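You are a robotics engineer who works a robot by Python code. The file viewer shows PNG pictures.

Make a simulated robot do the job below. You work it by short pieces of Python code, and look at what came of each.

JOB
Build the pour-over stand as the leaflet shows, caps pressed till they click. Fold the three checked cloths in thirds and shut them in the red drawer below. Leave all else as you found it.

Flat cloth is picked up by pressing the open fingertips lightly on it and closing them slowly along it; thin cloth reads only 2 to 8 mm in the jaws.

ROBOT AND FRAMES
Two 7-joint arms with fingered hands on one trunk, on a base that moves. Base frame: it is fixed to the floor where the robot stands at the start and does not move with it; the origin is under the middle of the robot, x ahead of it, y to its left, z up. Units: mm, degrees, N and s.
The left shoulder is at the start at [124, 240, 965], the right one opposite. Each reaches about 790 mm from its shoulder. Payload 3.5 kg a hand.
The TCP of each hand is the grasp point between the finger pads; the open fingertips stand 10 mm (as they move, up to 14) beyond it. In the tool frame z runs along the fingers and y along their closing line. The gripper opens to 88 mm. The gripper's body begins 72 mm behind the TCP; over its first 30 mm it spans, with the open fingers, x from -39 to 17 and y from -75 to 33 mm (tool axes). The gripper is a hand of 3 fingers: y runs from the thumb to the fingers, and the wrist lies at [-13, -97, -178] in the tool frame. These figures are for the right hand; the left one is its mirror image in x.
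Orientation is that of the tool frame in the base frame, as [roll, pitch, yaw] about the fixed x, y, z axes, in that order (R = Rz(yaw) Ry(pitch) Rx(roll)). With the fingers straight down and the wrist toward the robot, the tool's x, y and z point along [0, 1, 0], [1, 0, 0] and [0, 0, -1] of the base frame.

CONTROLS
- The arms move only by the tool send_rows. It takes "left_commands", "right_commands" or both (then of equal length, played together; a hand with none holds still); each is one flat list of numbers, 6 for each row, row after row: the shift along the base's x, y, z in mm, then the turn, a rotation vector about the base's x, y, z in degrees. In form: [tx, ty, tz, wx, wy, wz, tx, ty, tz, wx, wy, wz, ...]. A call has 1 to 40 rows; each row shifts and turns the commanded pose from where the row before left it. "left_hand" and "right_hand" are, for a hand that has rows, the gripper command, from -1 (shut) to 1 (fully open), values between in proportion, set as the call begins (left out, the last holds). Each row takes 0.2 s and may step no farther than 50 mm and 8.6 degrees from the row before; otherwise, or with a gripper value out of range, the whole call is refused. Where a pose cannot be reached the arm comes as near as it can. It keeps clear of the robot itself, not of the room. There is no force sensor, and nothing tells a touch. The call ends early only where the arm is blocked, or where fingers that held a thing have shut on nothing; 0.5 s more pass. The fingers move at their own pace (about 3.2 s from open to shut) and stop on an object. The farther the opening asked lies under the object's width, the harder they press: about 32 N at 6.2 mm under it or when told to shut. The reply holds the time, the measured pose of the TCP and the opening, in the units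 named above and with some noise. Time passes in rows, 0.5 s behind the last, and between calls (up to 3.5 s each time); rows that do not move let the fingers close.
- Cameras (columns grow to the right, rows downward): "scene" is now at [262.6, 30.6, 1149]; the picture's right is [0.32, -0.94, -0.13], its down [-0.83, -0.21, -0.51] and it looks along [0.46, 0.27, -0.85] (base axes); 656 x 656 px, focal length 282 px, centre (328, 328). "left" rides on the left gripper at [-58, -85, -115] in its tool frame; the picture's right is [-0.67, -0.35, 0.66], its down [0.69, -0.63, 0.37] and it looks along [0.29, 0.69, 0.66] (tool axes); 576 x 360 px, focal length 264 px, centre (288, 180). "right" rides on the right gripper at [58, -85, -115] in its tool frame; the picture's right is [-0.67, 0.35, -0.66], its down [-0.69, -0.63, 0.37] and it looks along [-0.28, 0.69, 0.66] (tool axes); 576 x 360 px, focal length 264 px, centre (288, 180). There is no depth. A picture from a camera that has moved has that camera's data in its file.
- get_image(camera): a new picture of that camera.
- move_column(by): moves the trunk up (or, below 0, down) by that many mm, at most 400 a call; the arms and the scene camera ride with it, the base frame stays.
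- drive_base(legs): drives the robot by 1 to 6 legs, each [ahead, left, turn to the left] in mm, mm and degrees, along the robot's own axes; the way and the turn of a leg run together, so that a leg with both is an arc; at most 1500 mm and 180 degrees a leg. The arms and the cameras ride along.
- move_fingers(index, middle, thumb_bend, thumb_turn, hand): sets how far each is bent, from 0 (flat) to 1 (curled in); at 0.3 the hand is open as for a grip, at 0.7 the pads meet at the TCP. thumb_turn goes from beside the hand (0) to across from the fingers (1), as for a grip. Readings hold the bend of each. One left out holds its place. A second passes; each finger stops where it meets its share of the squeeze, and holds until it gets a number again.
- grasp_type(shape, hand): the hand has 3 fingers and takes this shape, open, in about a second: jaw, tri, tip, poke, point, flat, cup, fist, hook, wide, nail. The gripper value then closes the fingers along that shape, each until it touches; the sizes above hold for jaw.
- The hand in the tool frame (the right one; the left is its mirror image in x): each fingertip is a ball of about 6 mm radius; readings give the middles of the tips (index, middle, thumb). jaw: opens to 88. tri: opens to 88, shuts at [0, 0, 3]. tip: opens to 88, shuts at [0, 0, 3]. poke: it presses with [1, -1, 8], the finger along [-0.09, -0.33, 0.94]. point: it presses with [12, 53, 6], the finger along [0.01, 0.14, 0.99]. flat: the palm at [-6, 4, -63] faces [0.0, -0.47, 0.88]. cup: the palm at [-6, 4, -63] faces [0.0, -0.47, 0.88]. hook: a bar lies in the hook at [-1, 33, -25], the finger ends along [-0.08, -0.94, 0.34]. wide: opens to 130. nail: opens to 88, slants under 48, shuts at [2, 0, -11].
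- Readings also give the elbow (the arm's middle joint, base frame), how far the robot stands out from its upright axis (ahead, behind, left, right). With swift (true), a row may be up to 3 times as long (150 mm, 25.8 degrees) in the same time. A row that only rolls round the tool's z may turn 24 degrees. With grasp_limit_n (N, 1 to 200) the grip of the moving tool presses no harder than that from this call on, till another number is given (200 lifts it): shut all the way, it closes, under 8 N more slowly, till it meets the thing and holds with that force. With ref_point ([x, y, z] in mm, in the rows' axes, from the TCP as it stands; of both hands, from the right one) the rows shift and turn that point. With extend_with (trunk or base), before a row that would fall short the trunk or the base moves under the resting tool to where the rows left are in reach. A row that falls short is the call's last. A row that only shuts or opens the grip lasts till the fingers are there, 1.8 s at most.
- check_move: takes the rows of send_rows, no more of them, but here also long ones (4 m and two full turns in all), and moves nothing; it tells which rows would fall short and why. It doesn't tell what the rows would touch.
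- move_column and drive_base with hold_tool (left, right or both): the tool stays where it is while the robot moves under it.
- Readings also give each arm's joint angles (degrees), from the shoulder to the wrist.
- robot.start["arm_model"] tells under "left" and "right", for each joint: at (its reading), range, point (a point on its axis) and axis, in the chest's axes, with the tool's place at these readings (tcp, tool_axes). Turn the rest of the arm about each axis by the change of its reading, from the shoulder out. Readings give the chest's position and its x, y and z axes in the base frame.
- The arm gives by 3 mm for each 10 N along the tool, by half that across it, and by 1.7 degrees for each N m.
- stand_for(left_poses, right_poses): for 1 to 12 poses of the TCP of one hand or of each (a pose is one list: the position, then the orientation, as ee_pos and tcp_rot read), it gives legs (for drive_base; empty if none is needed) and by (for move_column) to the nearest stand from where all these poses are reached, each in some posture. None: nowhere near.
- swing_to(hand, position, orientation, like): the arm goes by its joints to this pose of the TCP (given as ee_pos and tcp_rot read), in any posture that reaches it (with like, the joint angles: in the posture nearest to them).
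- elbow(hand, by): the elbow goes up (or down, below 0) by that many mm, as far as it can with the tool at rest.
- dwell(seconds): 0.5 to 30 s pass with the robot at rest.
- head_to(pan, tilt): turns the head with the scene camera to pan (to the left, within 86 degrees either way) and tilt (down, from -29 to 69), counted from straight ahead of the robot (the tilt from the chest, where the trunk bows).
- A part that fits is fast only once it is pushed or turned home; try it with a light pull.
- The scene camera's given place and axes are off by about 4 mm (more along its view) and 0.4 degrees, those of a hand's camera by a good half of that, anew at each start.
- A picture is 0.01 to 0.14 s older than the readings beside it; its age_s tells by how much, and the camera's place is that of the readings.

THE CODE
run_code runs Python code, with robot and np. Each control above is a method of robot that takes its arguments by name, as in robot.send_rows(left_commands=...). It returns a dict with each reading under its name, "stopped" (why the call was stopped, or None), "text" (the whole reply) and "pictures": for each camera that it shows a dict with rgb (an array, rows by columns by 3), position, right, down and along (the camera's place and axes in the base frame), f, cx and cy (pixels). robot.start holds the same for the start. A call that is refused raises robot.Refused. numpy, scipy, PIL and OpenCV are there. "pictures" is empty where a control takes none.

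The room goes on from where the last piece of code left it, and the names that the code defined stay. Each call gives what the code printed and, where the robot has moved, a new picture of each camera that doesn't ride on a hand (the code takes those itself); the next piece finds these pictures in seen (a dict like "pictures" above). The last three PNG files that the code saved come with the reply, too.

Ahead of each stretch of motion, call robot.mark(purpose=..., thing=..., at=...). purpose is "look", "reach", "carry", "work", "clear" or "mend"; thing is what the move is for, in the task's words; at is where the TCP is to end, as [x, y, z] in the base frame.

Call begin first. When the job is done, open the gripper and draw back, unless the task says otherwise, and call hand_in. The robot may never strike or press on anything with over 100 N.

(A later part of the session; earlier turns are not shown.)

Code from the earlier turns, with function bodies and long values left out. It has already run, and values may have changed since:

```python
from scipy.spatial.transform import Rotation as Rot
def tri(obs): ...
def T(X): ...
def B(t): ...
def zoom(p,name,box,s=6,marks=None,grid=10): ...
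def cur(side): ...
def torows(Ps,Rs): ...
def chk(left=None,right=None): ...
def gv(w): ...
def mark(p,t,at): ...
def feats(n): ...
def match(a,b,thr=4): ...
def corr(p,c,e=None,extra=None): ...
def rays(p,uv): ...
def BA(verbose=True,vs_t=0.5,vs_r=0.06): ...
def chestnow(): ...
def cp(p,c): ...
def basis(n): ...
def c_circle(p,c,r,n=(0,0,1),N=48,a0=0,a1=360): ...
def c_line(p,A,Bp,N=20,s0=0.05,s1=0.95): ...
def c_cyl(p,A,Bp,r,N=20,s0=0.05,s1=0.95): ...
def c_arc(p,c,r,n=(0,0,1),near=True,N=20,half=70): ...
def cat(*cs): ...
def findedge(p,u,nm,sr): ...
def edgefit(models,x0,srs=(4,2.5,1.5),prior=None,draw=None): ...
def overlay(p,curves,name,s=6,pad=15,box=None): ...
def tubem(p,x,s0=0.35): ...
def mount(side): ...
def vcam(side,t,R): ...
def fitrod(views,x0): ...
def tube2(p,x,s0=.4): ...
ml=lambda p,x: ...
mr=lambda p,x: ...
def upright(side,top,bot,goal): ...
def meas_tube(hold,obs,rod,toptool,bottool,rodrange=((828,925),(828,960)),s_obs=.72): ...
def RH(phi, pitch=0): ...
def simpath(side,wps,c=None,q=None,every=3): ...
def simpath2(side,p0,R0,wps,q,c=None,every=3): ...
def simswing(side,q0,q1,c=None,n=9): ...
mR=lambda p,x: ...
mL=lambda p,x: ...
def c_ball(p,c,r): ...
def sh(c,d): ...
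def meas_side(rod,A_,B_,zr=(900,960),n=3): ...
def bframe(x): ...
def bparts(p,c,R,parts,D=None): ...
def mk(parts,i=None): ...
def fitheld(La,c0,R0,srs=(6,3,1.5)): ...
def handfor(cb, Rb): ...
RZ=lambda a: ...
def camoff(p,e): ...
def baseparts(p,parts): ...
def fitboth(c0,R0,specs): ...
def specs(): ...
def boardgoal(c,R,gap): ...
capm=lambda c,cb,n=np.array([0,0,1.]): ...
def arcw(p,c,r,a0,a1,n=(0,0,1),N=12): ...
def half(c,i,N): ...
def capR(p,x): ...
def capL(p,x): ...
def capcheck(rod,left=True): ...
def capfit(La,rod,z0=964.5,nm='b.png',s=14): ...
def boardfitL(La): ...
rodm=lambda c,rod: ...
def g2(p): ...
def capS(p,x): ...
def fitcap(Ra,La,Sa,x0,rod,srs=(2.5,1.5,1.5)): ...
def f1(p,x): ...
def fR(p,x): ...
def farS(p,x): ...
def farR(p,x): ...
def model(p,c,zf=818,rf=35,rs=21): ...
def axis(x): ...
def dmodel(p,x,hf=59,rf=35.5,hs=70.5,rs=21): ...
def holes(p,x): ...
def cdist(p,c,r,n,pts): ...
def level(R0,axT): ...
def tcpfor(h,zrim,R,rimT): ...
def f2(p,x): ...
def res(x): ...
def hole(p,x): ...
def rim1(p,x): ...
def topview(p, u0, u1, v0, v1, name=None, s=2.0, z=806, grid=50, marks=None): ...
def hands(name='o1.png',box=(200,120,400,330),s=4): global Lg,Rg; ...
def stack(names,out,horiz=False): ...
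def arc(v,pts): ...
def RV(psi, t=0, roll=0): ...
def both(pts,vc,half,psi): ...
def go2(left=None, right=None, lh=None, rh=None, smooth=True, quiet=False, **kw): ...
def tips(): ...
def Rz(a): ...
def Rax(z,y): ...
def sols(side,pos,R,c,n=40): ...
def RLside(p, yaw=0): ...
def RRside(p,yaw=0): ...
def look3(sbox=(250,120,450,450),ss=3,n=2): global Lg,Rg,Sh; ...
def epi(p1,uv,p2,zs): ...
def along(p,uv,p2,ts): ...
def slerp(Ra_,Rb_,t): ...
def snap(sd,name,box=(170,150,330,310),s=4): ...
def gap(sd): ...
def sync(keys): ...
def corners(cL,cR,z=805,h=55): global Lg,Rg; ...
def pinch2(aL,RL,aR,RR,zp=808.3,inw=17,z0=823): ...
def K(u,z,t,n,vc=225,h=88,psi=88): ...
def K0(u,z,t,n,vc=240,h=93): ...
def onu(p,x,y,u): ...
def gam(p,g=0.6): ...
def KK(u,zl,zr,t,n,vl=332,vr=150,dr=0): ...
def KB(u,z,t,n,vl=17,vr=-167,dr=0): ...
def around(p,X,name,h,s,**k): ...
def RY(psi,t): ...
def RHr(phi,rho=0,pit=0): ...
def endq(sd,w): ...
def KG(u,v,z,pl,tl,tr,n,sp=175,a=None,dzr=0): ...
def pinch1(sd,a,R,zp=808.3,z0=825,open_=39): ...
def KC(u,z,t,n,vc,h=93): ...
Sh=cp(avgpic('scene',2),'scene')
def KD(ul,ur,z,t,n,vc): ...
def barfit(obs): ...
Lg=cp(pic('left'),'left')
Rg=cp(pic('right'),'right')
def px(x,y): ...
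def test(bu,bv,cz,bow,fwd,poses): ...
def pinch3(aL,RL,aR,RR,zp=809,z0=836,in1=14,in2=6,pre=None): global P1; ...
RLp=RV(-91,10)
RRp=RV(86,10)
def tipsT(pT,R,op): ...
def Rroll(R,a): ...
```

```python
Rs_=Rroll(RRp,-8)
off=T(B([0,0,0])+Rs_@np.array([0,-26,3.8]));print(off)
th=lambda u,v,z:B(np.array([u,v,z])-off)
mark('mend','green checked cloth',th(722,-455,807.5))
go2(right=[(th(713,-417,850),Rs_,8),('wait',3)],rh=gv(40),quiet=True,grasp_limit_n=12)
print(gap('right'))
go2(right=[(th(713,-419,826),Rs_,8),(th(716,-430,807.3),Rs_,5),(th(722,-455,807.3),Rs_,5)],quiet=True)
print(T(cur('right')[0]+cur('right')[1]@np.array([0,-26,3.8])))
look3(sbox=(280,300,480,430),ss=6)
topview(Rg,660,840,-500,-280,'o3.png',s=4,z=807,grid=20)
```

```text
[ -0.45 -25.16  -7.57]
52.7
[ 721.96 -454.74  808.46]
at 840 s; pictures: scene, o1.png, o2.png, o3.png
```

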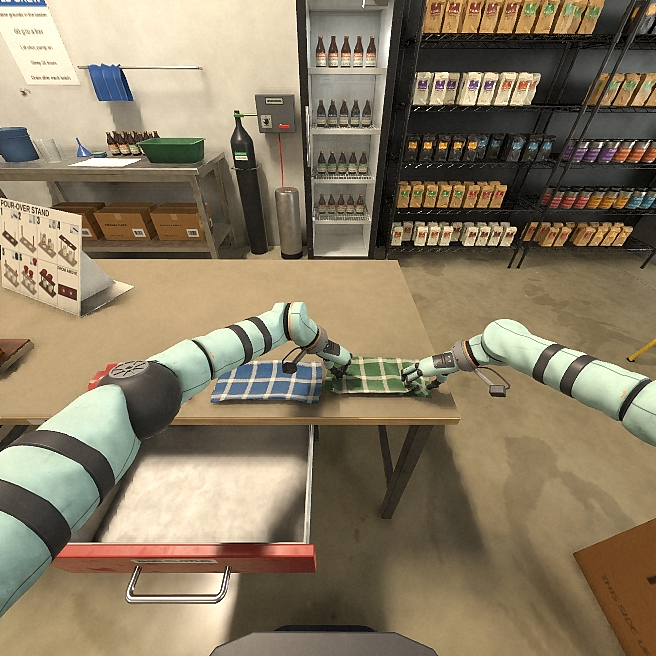

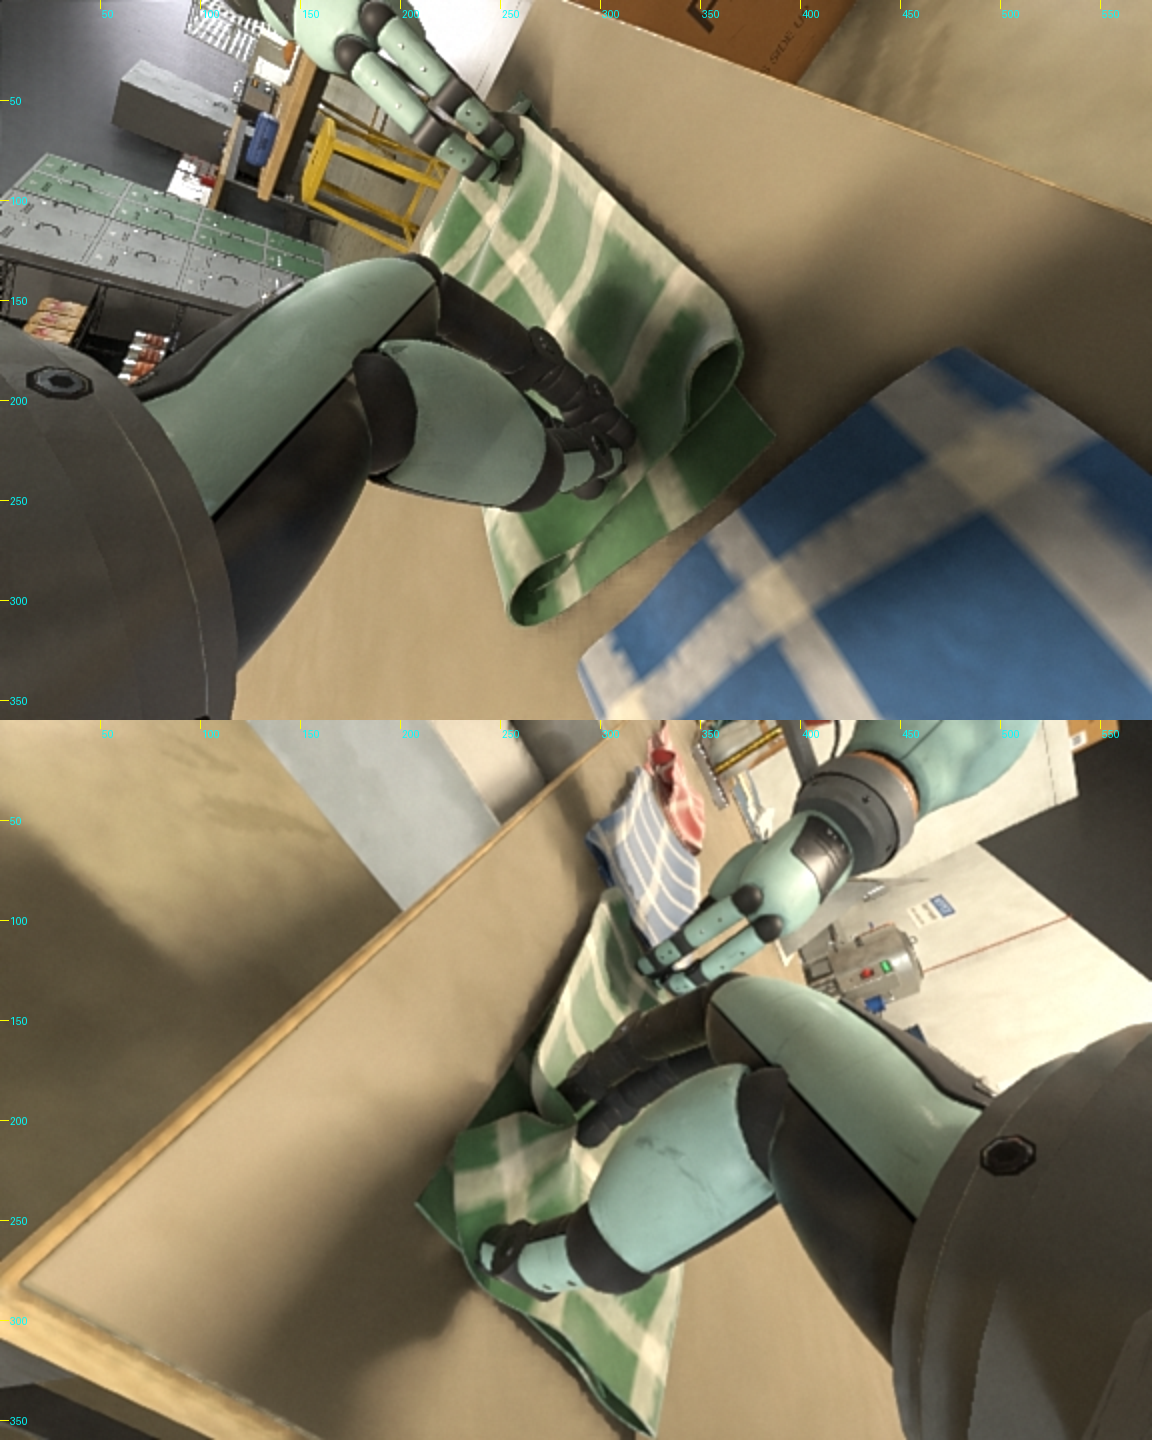

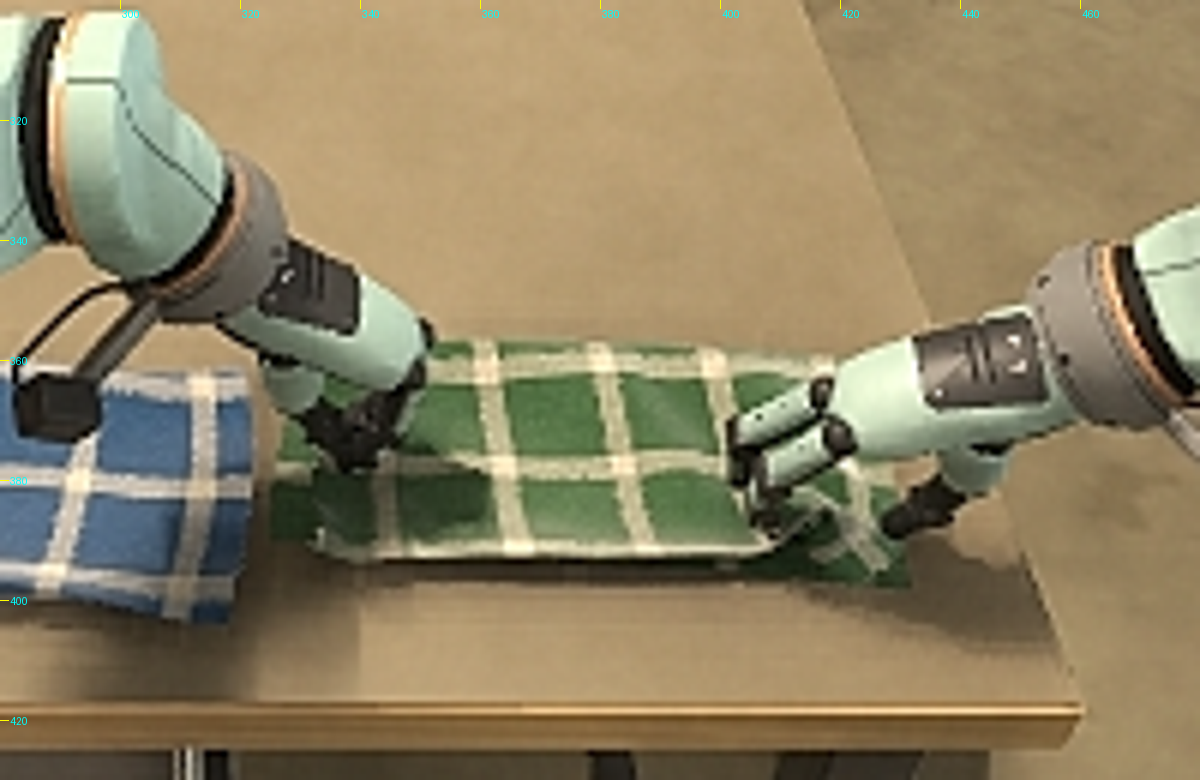

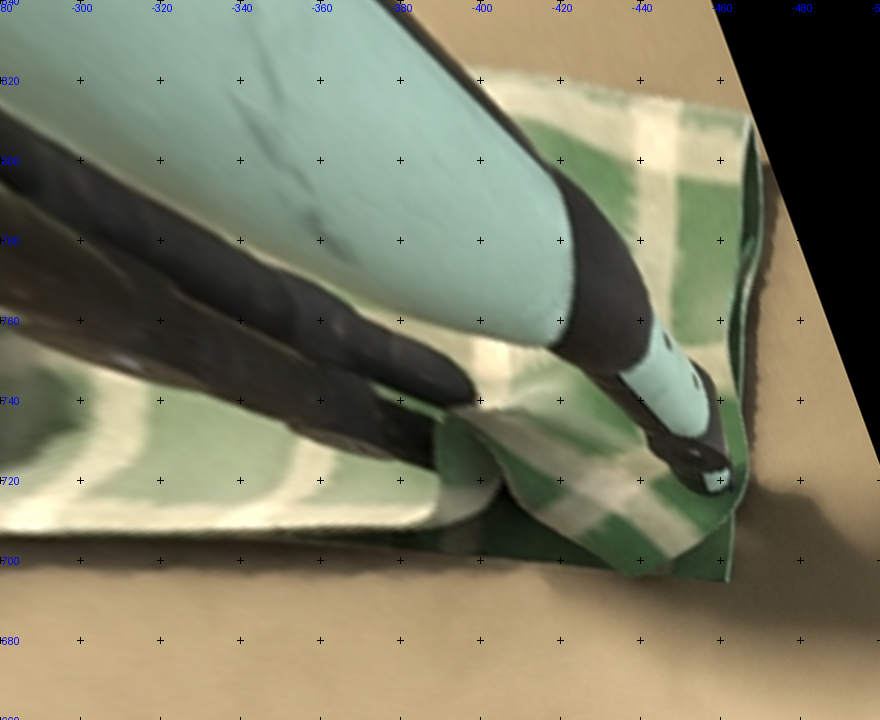

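```python
mark('reach','green checked cloth',B([765,-345,850]))
R20=RV(0,20)
wl,wr=sync([([757,-239,838],RLp,[722,-431,842],Rs_,3),([755,-245,855],RV(-46,15),[742,-436,858],RV(43,15),6),([760,-250,850],R20,[755,-440,850],R20,6)])
t=chk(wl,wr)
if 'every row' in t:
    go2(wl,wr,rh=gv(6),grasp_limit_n=8)
    look3(sbox=(280,300,480,430),ss=6)
    topview(Sh,640,860,-500,-160,'o3.png',s=4,z=810,grid=20)
```

```text
15 every row is in reach
left fingertips at the last pose, as now bent (base frame): [[803.0, -76.0, 847.0], [793.0, -62.0, 846.0], [797.0, -71.0, 847.0]]
right fingertips at the last pose, as now bent (base frame): [[859.0, -248.0, 856.0], [862.0, -261.0, 856.0], [811.0, -264.0, 838.0]]
left T [ 759.9  -250.04  850.3 ] rpy [160.   -0.2 103.1] grip 0.0 q [ 107.   15. -119.   76.   56.  -65.  140.] elbow [ 509.  -38. 1172.]
right T [ 755.17 -439.81  850.8 ] rpy [160.   -0.1 103.1] grip 9.0 q [ 56.  58. -61. 100.  31. -63.  94.] elbow [ 407. -658. 1043.]
t 846.2 base [ 132.45 -215.73] 13.4 chest [199.6, -176.5, 1139.1]
at 846 s; pictures: scene, o1.png, o2.png, o3.png
```

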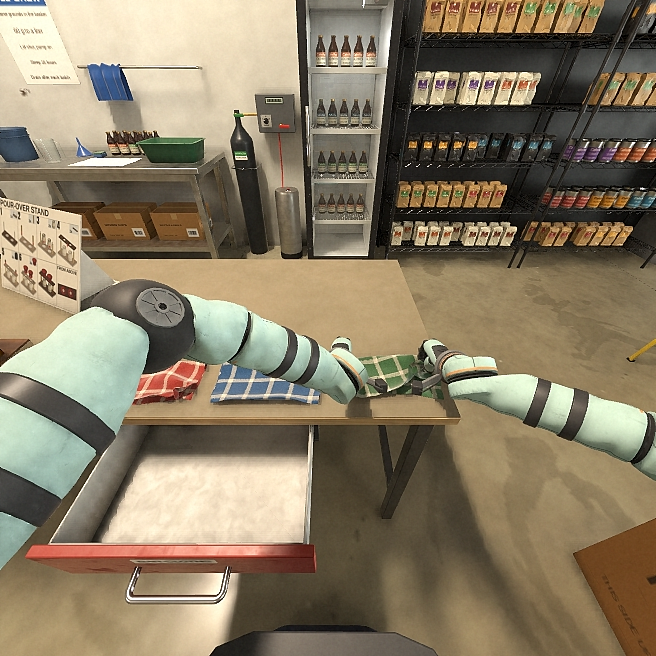

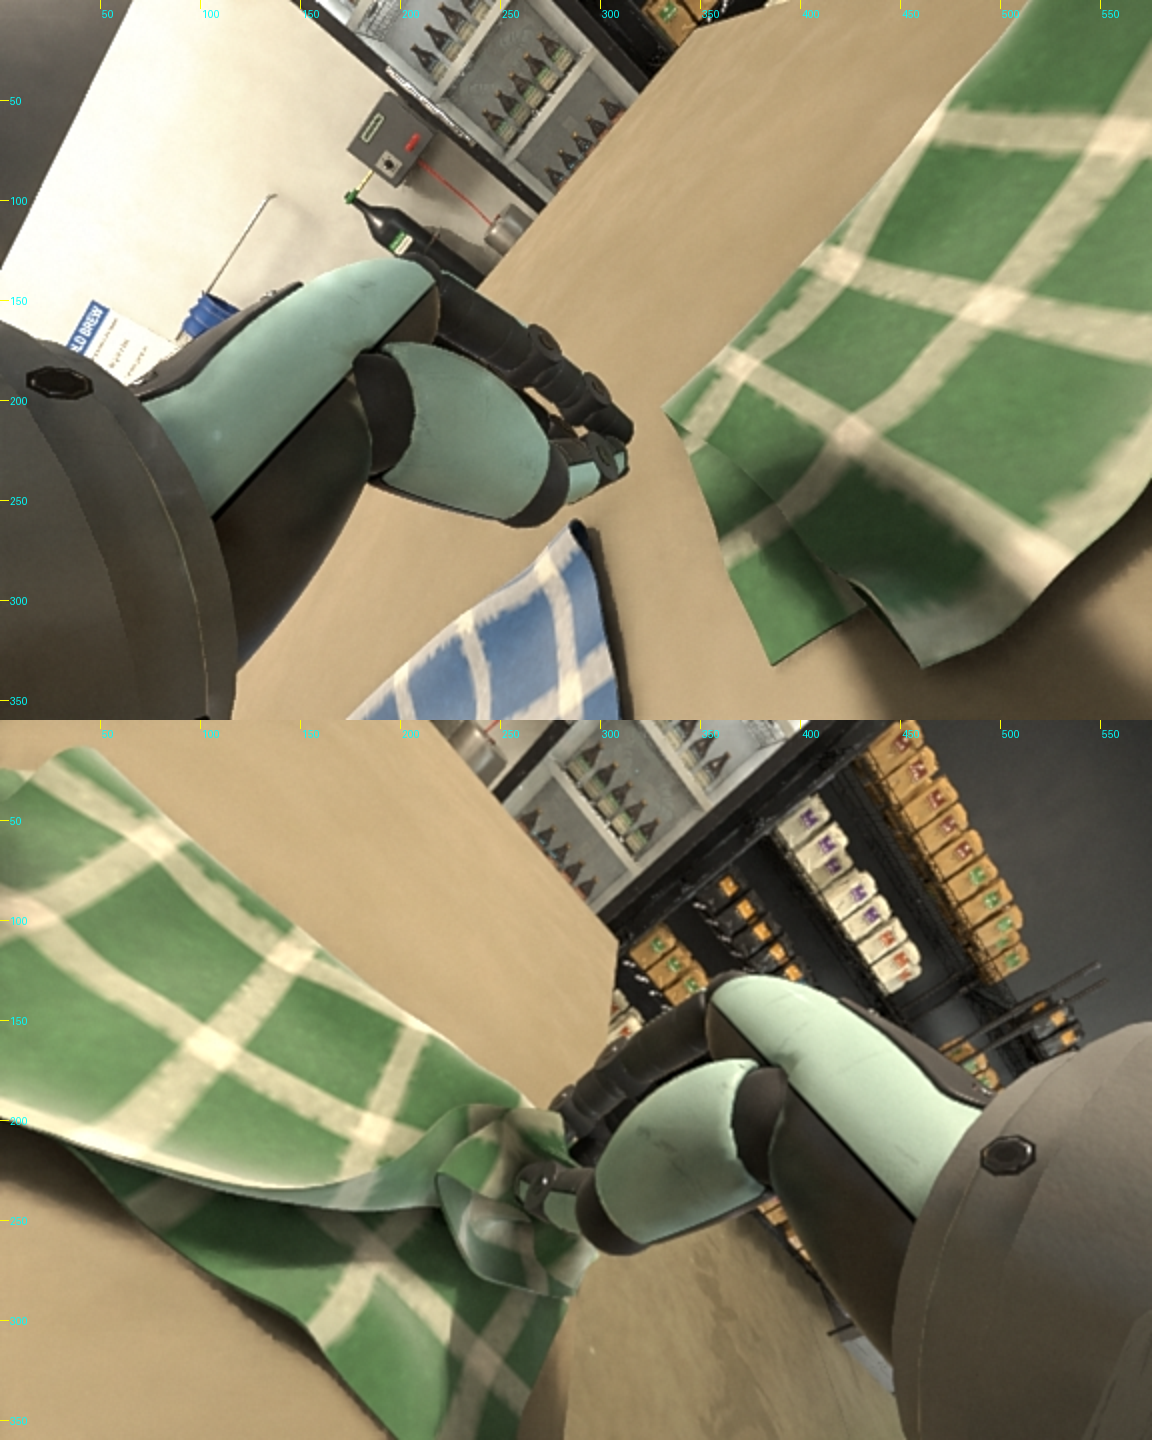

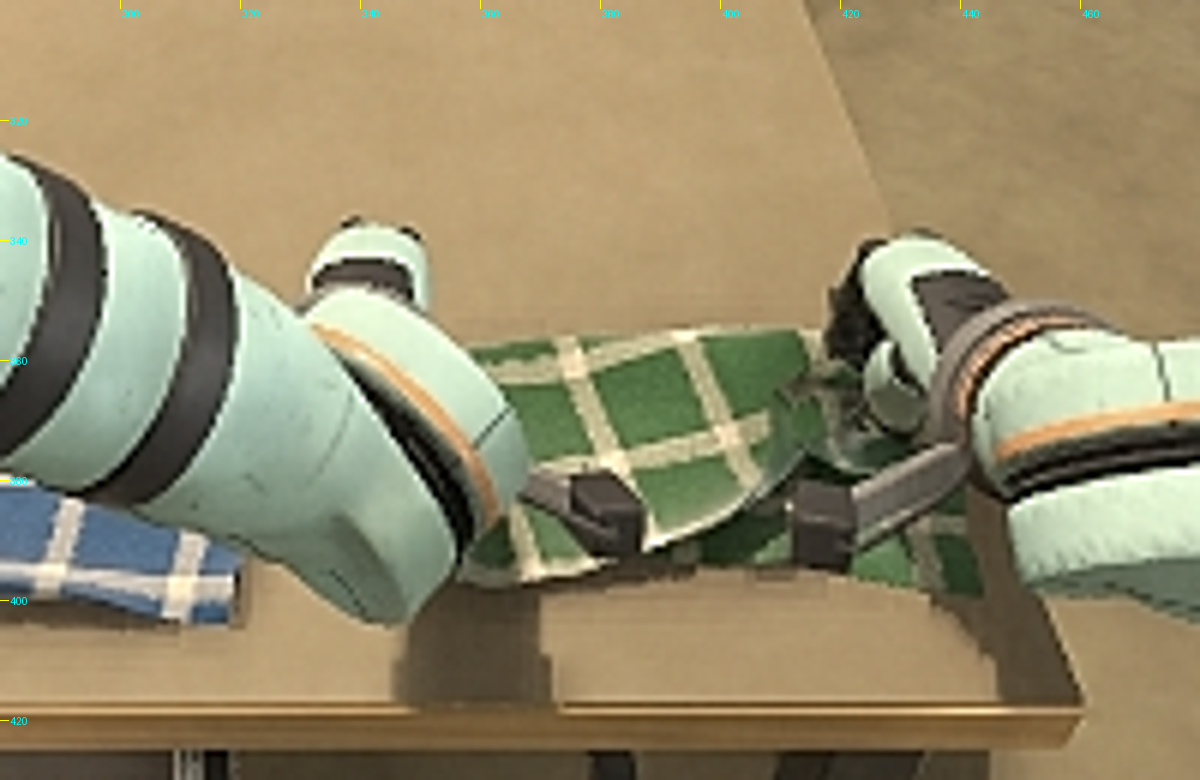

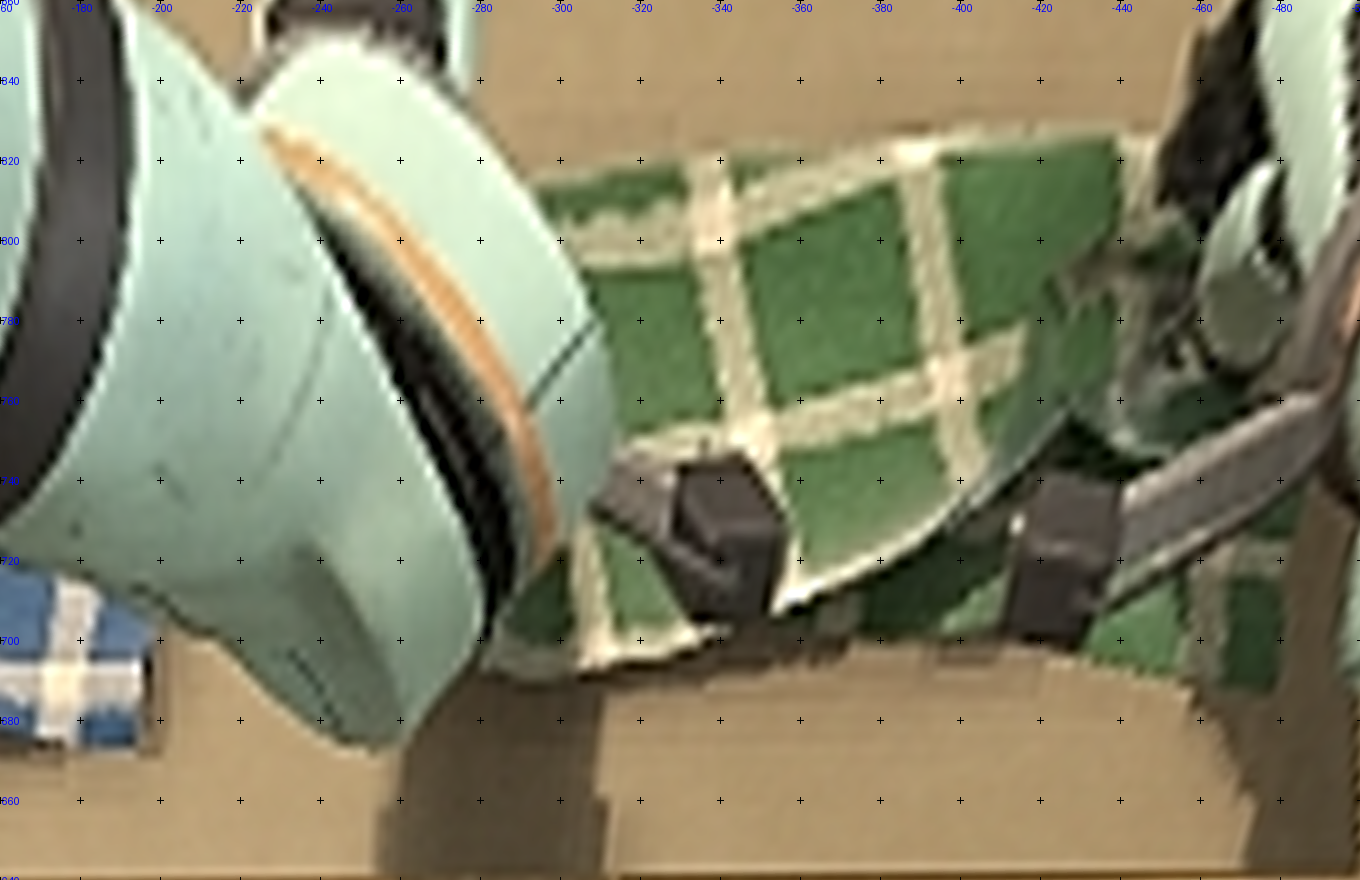

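```python
topview(Lg,660,840,-420,-180,'a.png',s=4,z=807,grid=20)
topview(Rg,660,840,-520,-300,'b.png',s=4,z=805,grid=20)
stack(['a.png','b.png'],'o1.png',True);tips()
```

```text
left gap 3.8 [[-6.7, 5.7, 3.8], [9.6, -0.1, 2.0], [0.0, -1.0, 2.0]]
right gap 13.9 [[4.1, 7.9, 2.1], [-9.5, 9.3, 2.0], [0.4, -5.3, 1.2]]
at 846 s; pictures: o1.png
```

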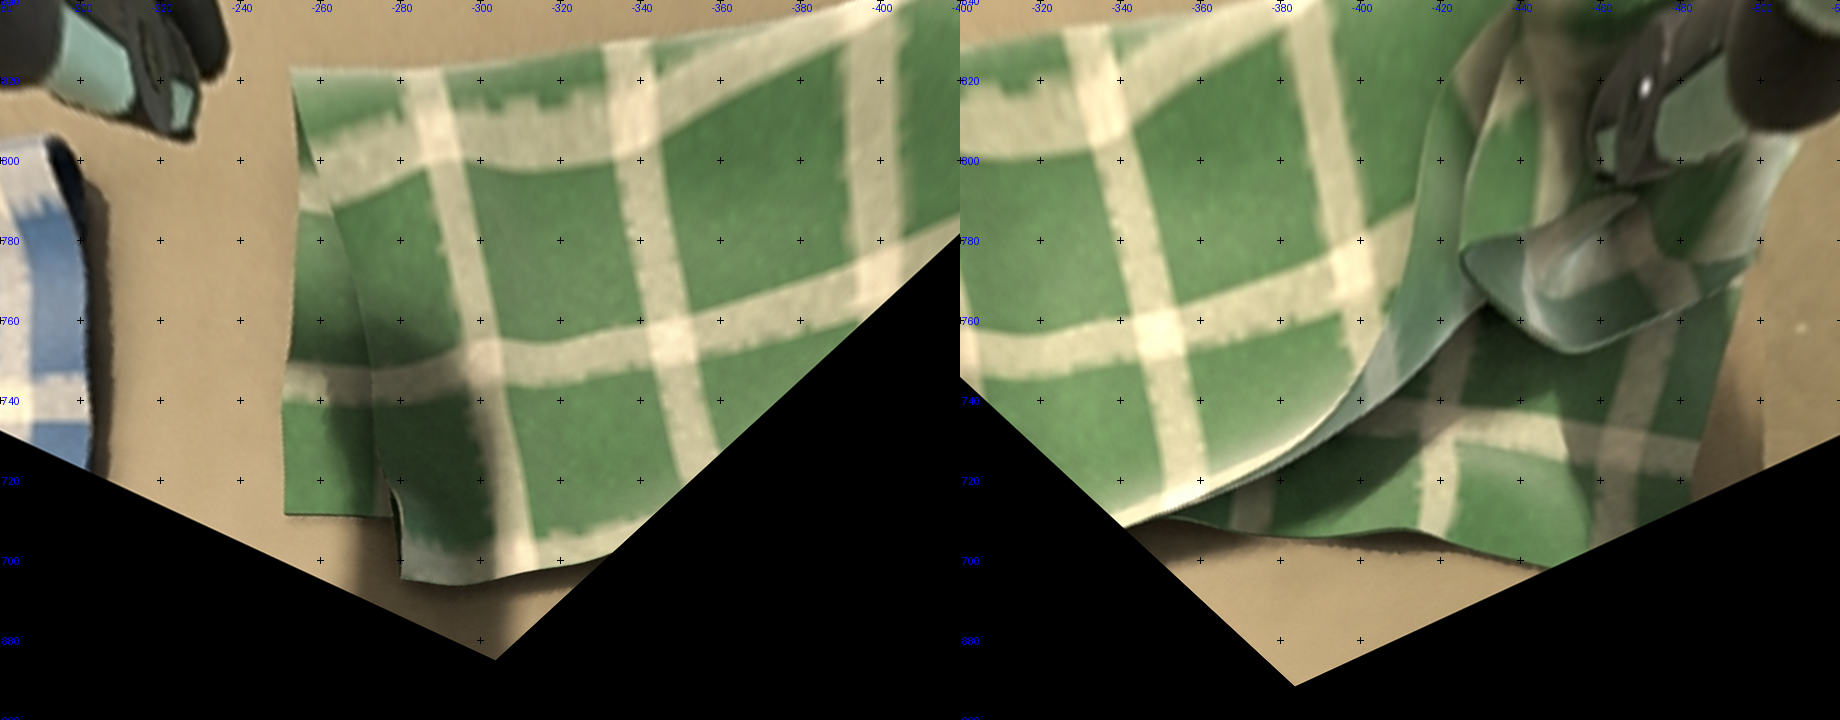

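```python
mark('mend','green checked cloth',B([713,-420,843]))
wl,wr=sync([([740,-258,850],R20,[735,-440,850],RV(43,15),6),([701,-292,835],R20,[716,-440,848],RV(88,10),6),([701,-293,810.8],R20,[716,-440,848],RV(88,10),4),([706,-251,810.8],R20,[713,-418,843],RV(88,10),8)])
t=chk(wl,wr)
if 'every row' in t:
    go2(wl,wr)
    look3(sbox=(280,300,480,430),ss=6)
    topview(Lg,660,840,-420,-180,'a.png',s=4,z=807,grid=20)
    topview(Rg,660,840,-520,-300,'b.png',s=4,z=805,grid=20)
    stack(['a.png','b.png'],'o3.png',True)
```

```text
24 every row is in reach
left fingertips at the last pose, as now bent (base frame): [[753.0, -88.0, 809.0], [743.0, -74.0, 809.0], [744.0, -84.0, 810.0]]
right fingertips at the last pose, as now bent (base frame): [[784.0, -239.0, 841.0], [796.0, -235.0, 843.0], [790.0, -252.0, 842.0]]
left T [ 705.5  -250.42  811.7 ] rpy [159.9  -0.2 103. ] grip 0.0 q [  96.   18. -110.   86.   50.  -82.  145.] elbow [ 511.  -11. 1122.]
right T [ 713.46 -418.29  843.7 ] rpy [ 179.8   10.3 -169. ] grip 8.7 q [ 105.   53. -131.   77.   -7.   39.   57.] elbow [ 478. -585. 1208.]
t 852.1 base [ 132.45 -215.73] 13.4 chest [199.4, -176.4, 1138.8]
at 852 s; pictures: scene, o1.png, o2.png, o3.png
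```

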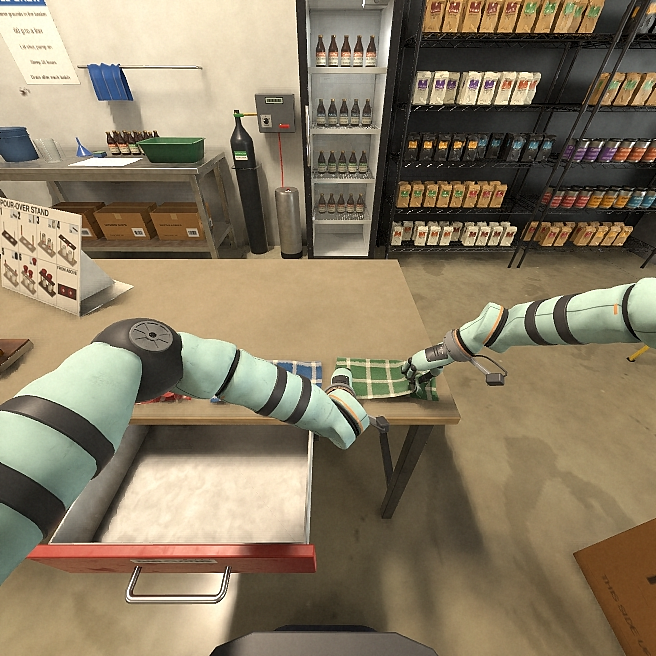

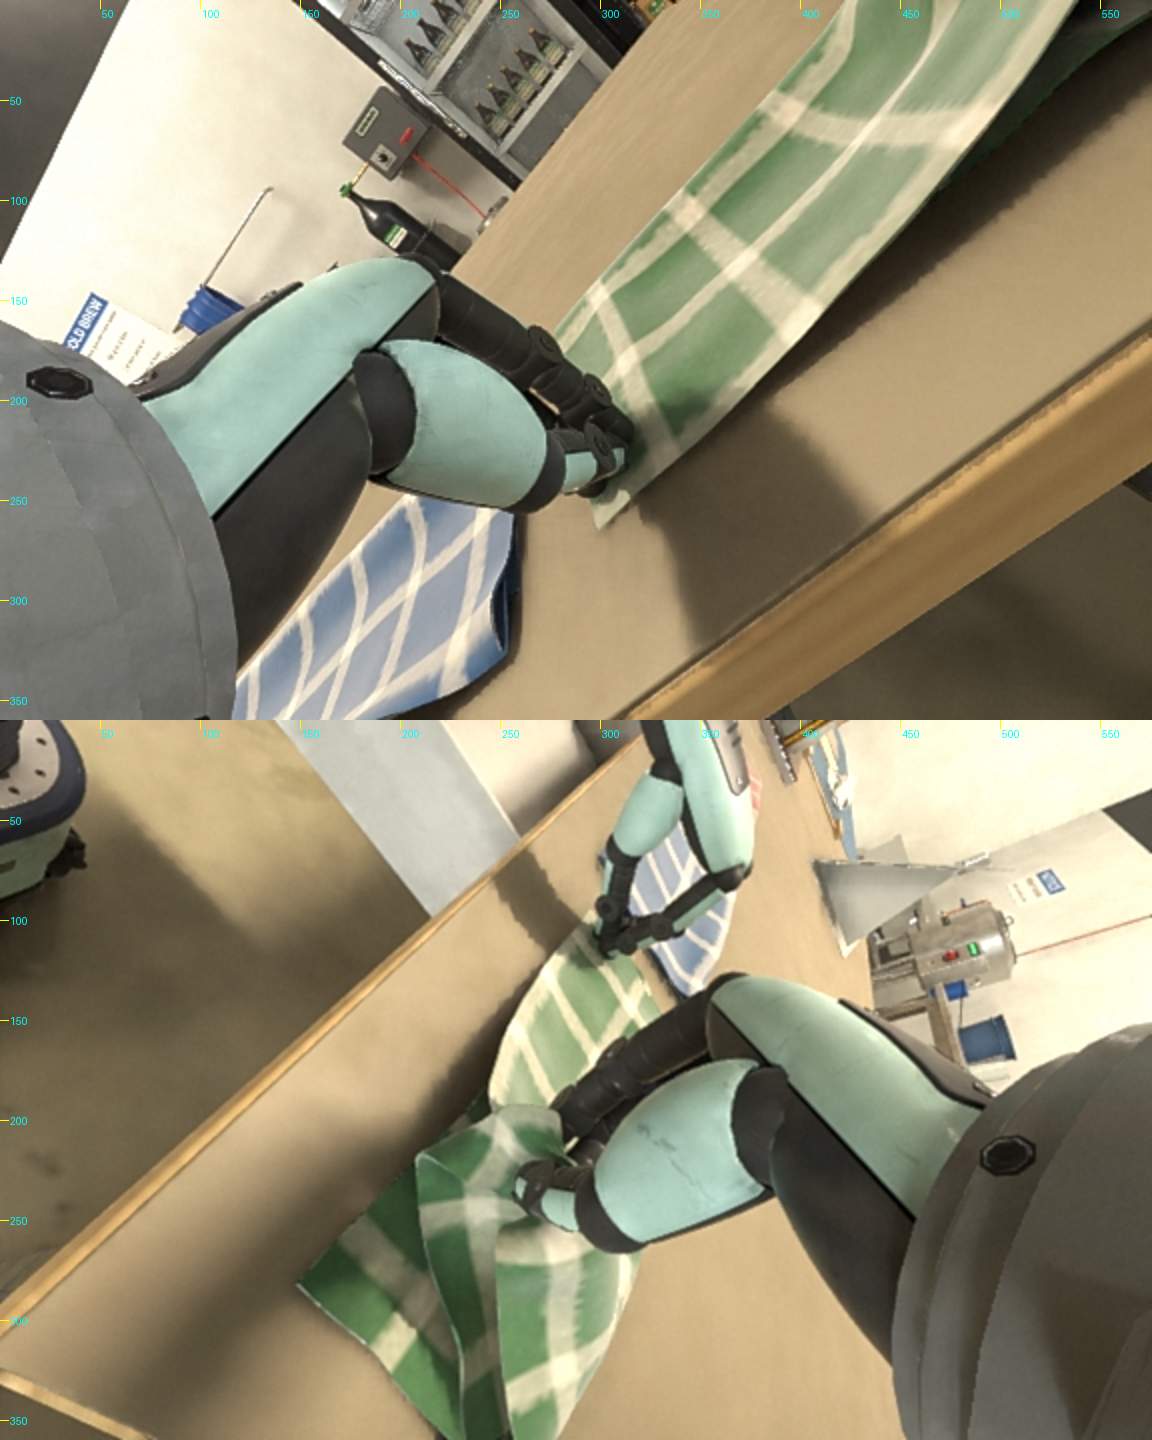

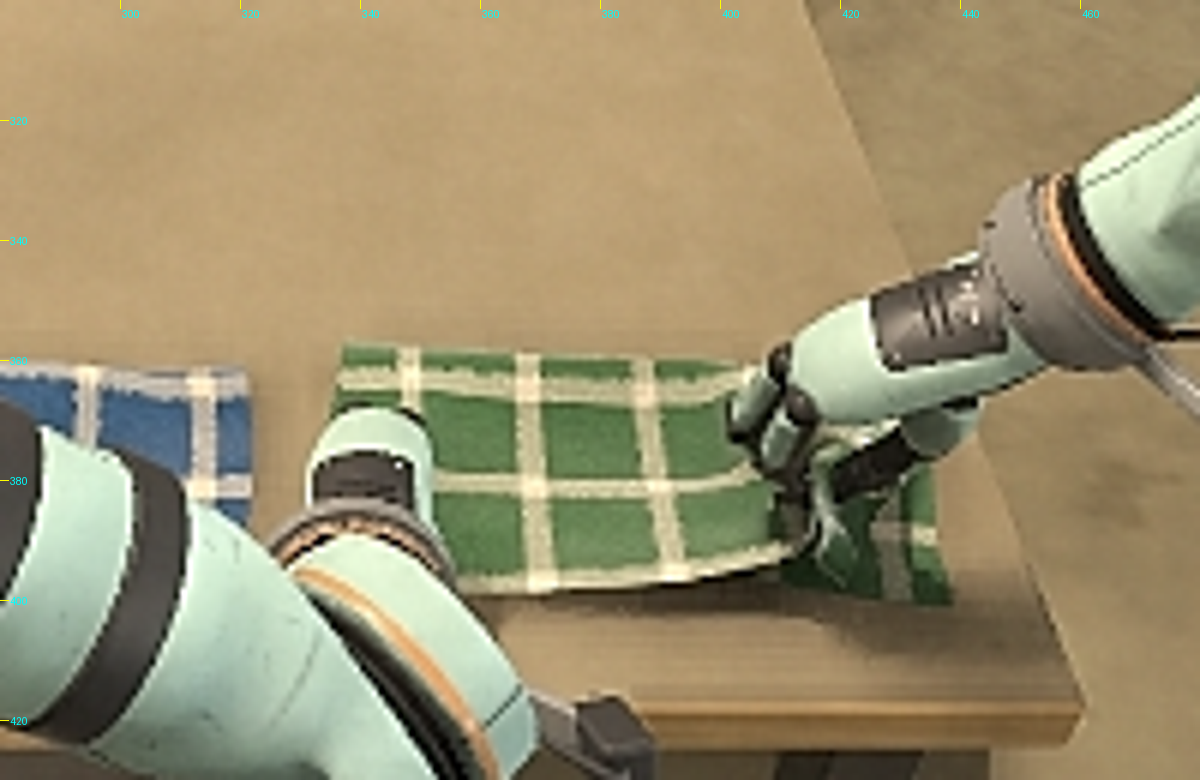

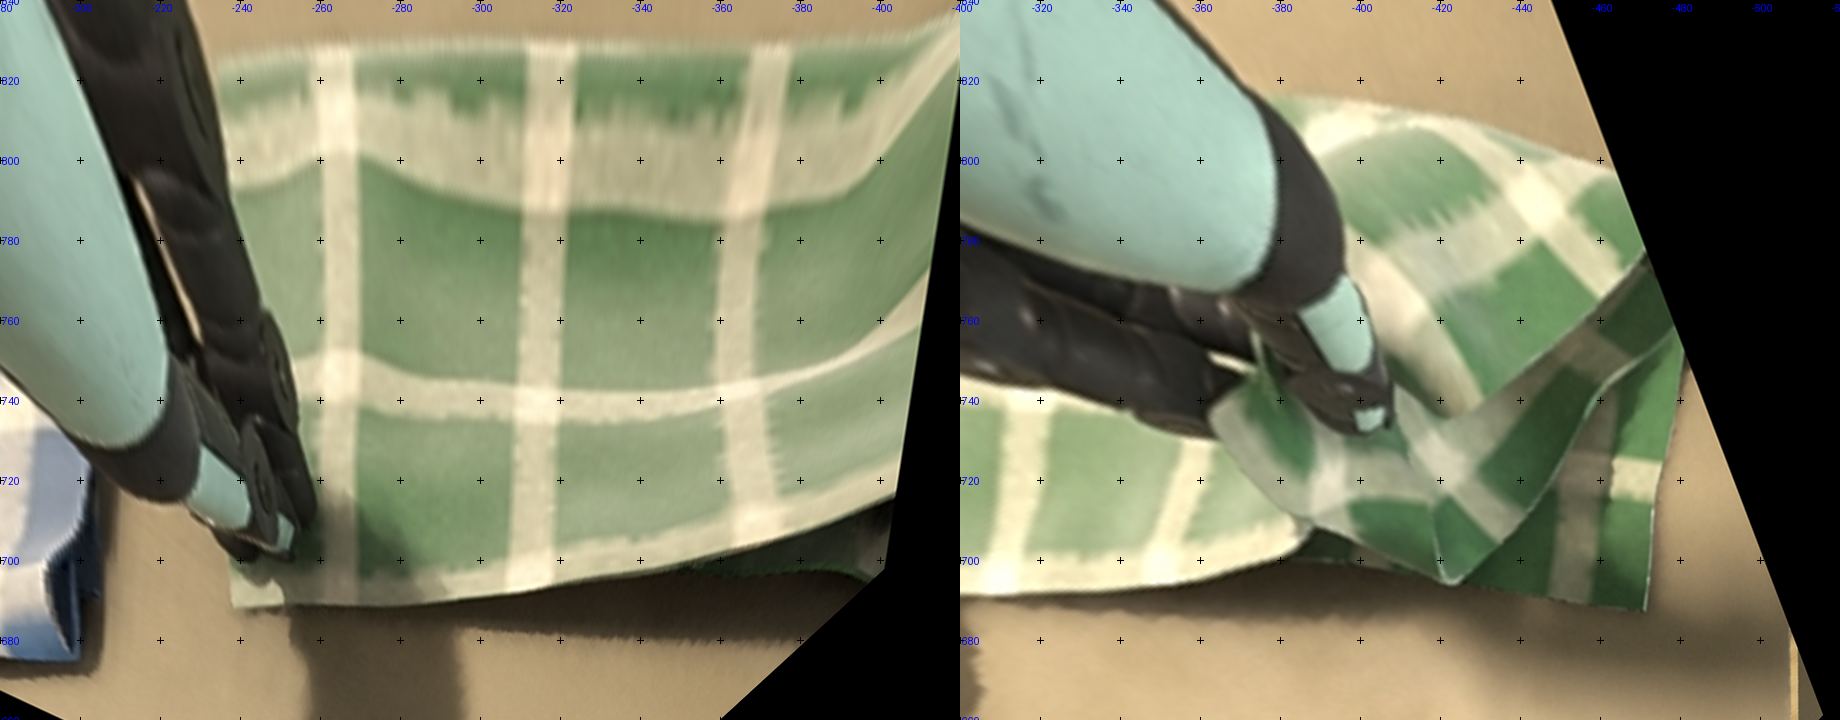

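```python
Rq=Rroll(RV(88,10),28)
mark('mend','green checked cloth',B([715,-445,875]))
w=[(B([712,-418,850]),Rq,10,6)]
t=chk(None,w)
if 'every row' in t:
    go2(right=w,quiet=True)
    go2(right=[('wait',5),(B([712,-428,862]),Rq,4),(B([720,-440,880]),RV(70,12),10)],rh=gv(46),grasp_limit_n=12,smooth=False)
    look3(sbox=(280,300,480,430),ss=6)
    topview(Lg,660,840,-420,-180,'a.png',s=4,z=807,grid=20)
    topview(Rg,660,840,-520,-300,'b.png',s=4,z=805,grid=20)
    stack(['a.png','b.png'],'o3.png',True)
```

```text
5 every row is in reach
right fingertips at the last pose, as now bent (base frame): [[784.0, -240.0, 844.0], [796.0, -238.0, 846.0], [788.0, -252.0, 852.0]]
left T [ 705.4 -250.4  811.7] rpy [159.9  -0.2 103.1] grip 0.0 q [  96.   18. -110.   86.   50.  -82.  145.] elbow [ 512.  -11. 1122.]
right T [ 720.19 -441.01  880.4 ] rpy [175.8  11.3 173. ] grip 45.8 q [  99.   67. -113.   87.  -35.   27.   96.] elbow [ 438. -644. 1202.]
t 859.1 base [ 132.45 -215.73] 13.4 chest [199.4, -176.7, 1138.2]
at 859 s; pictures: scene, o1.png, o2.png, o3.png
```

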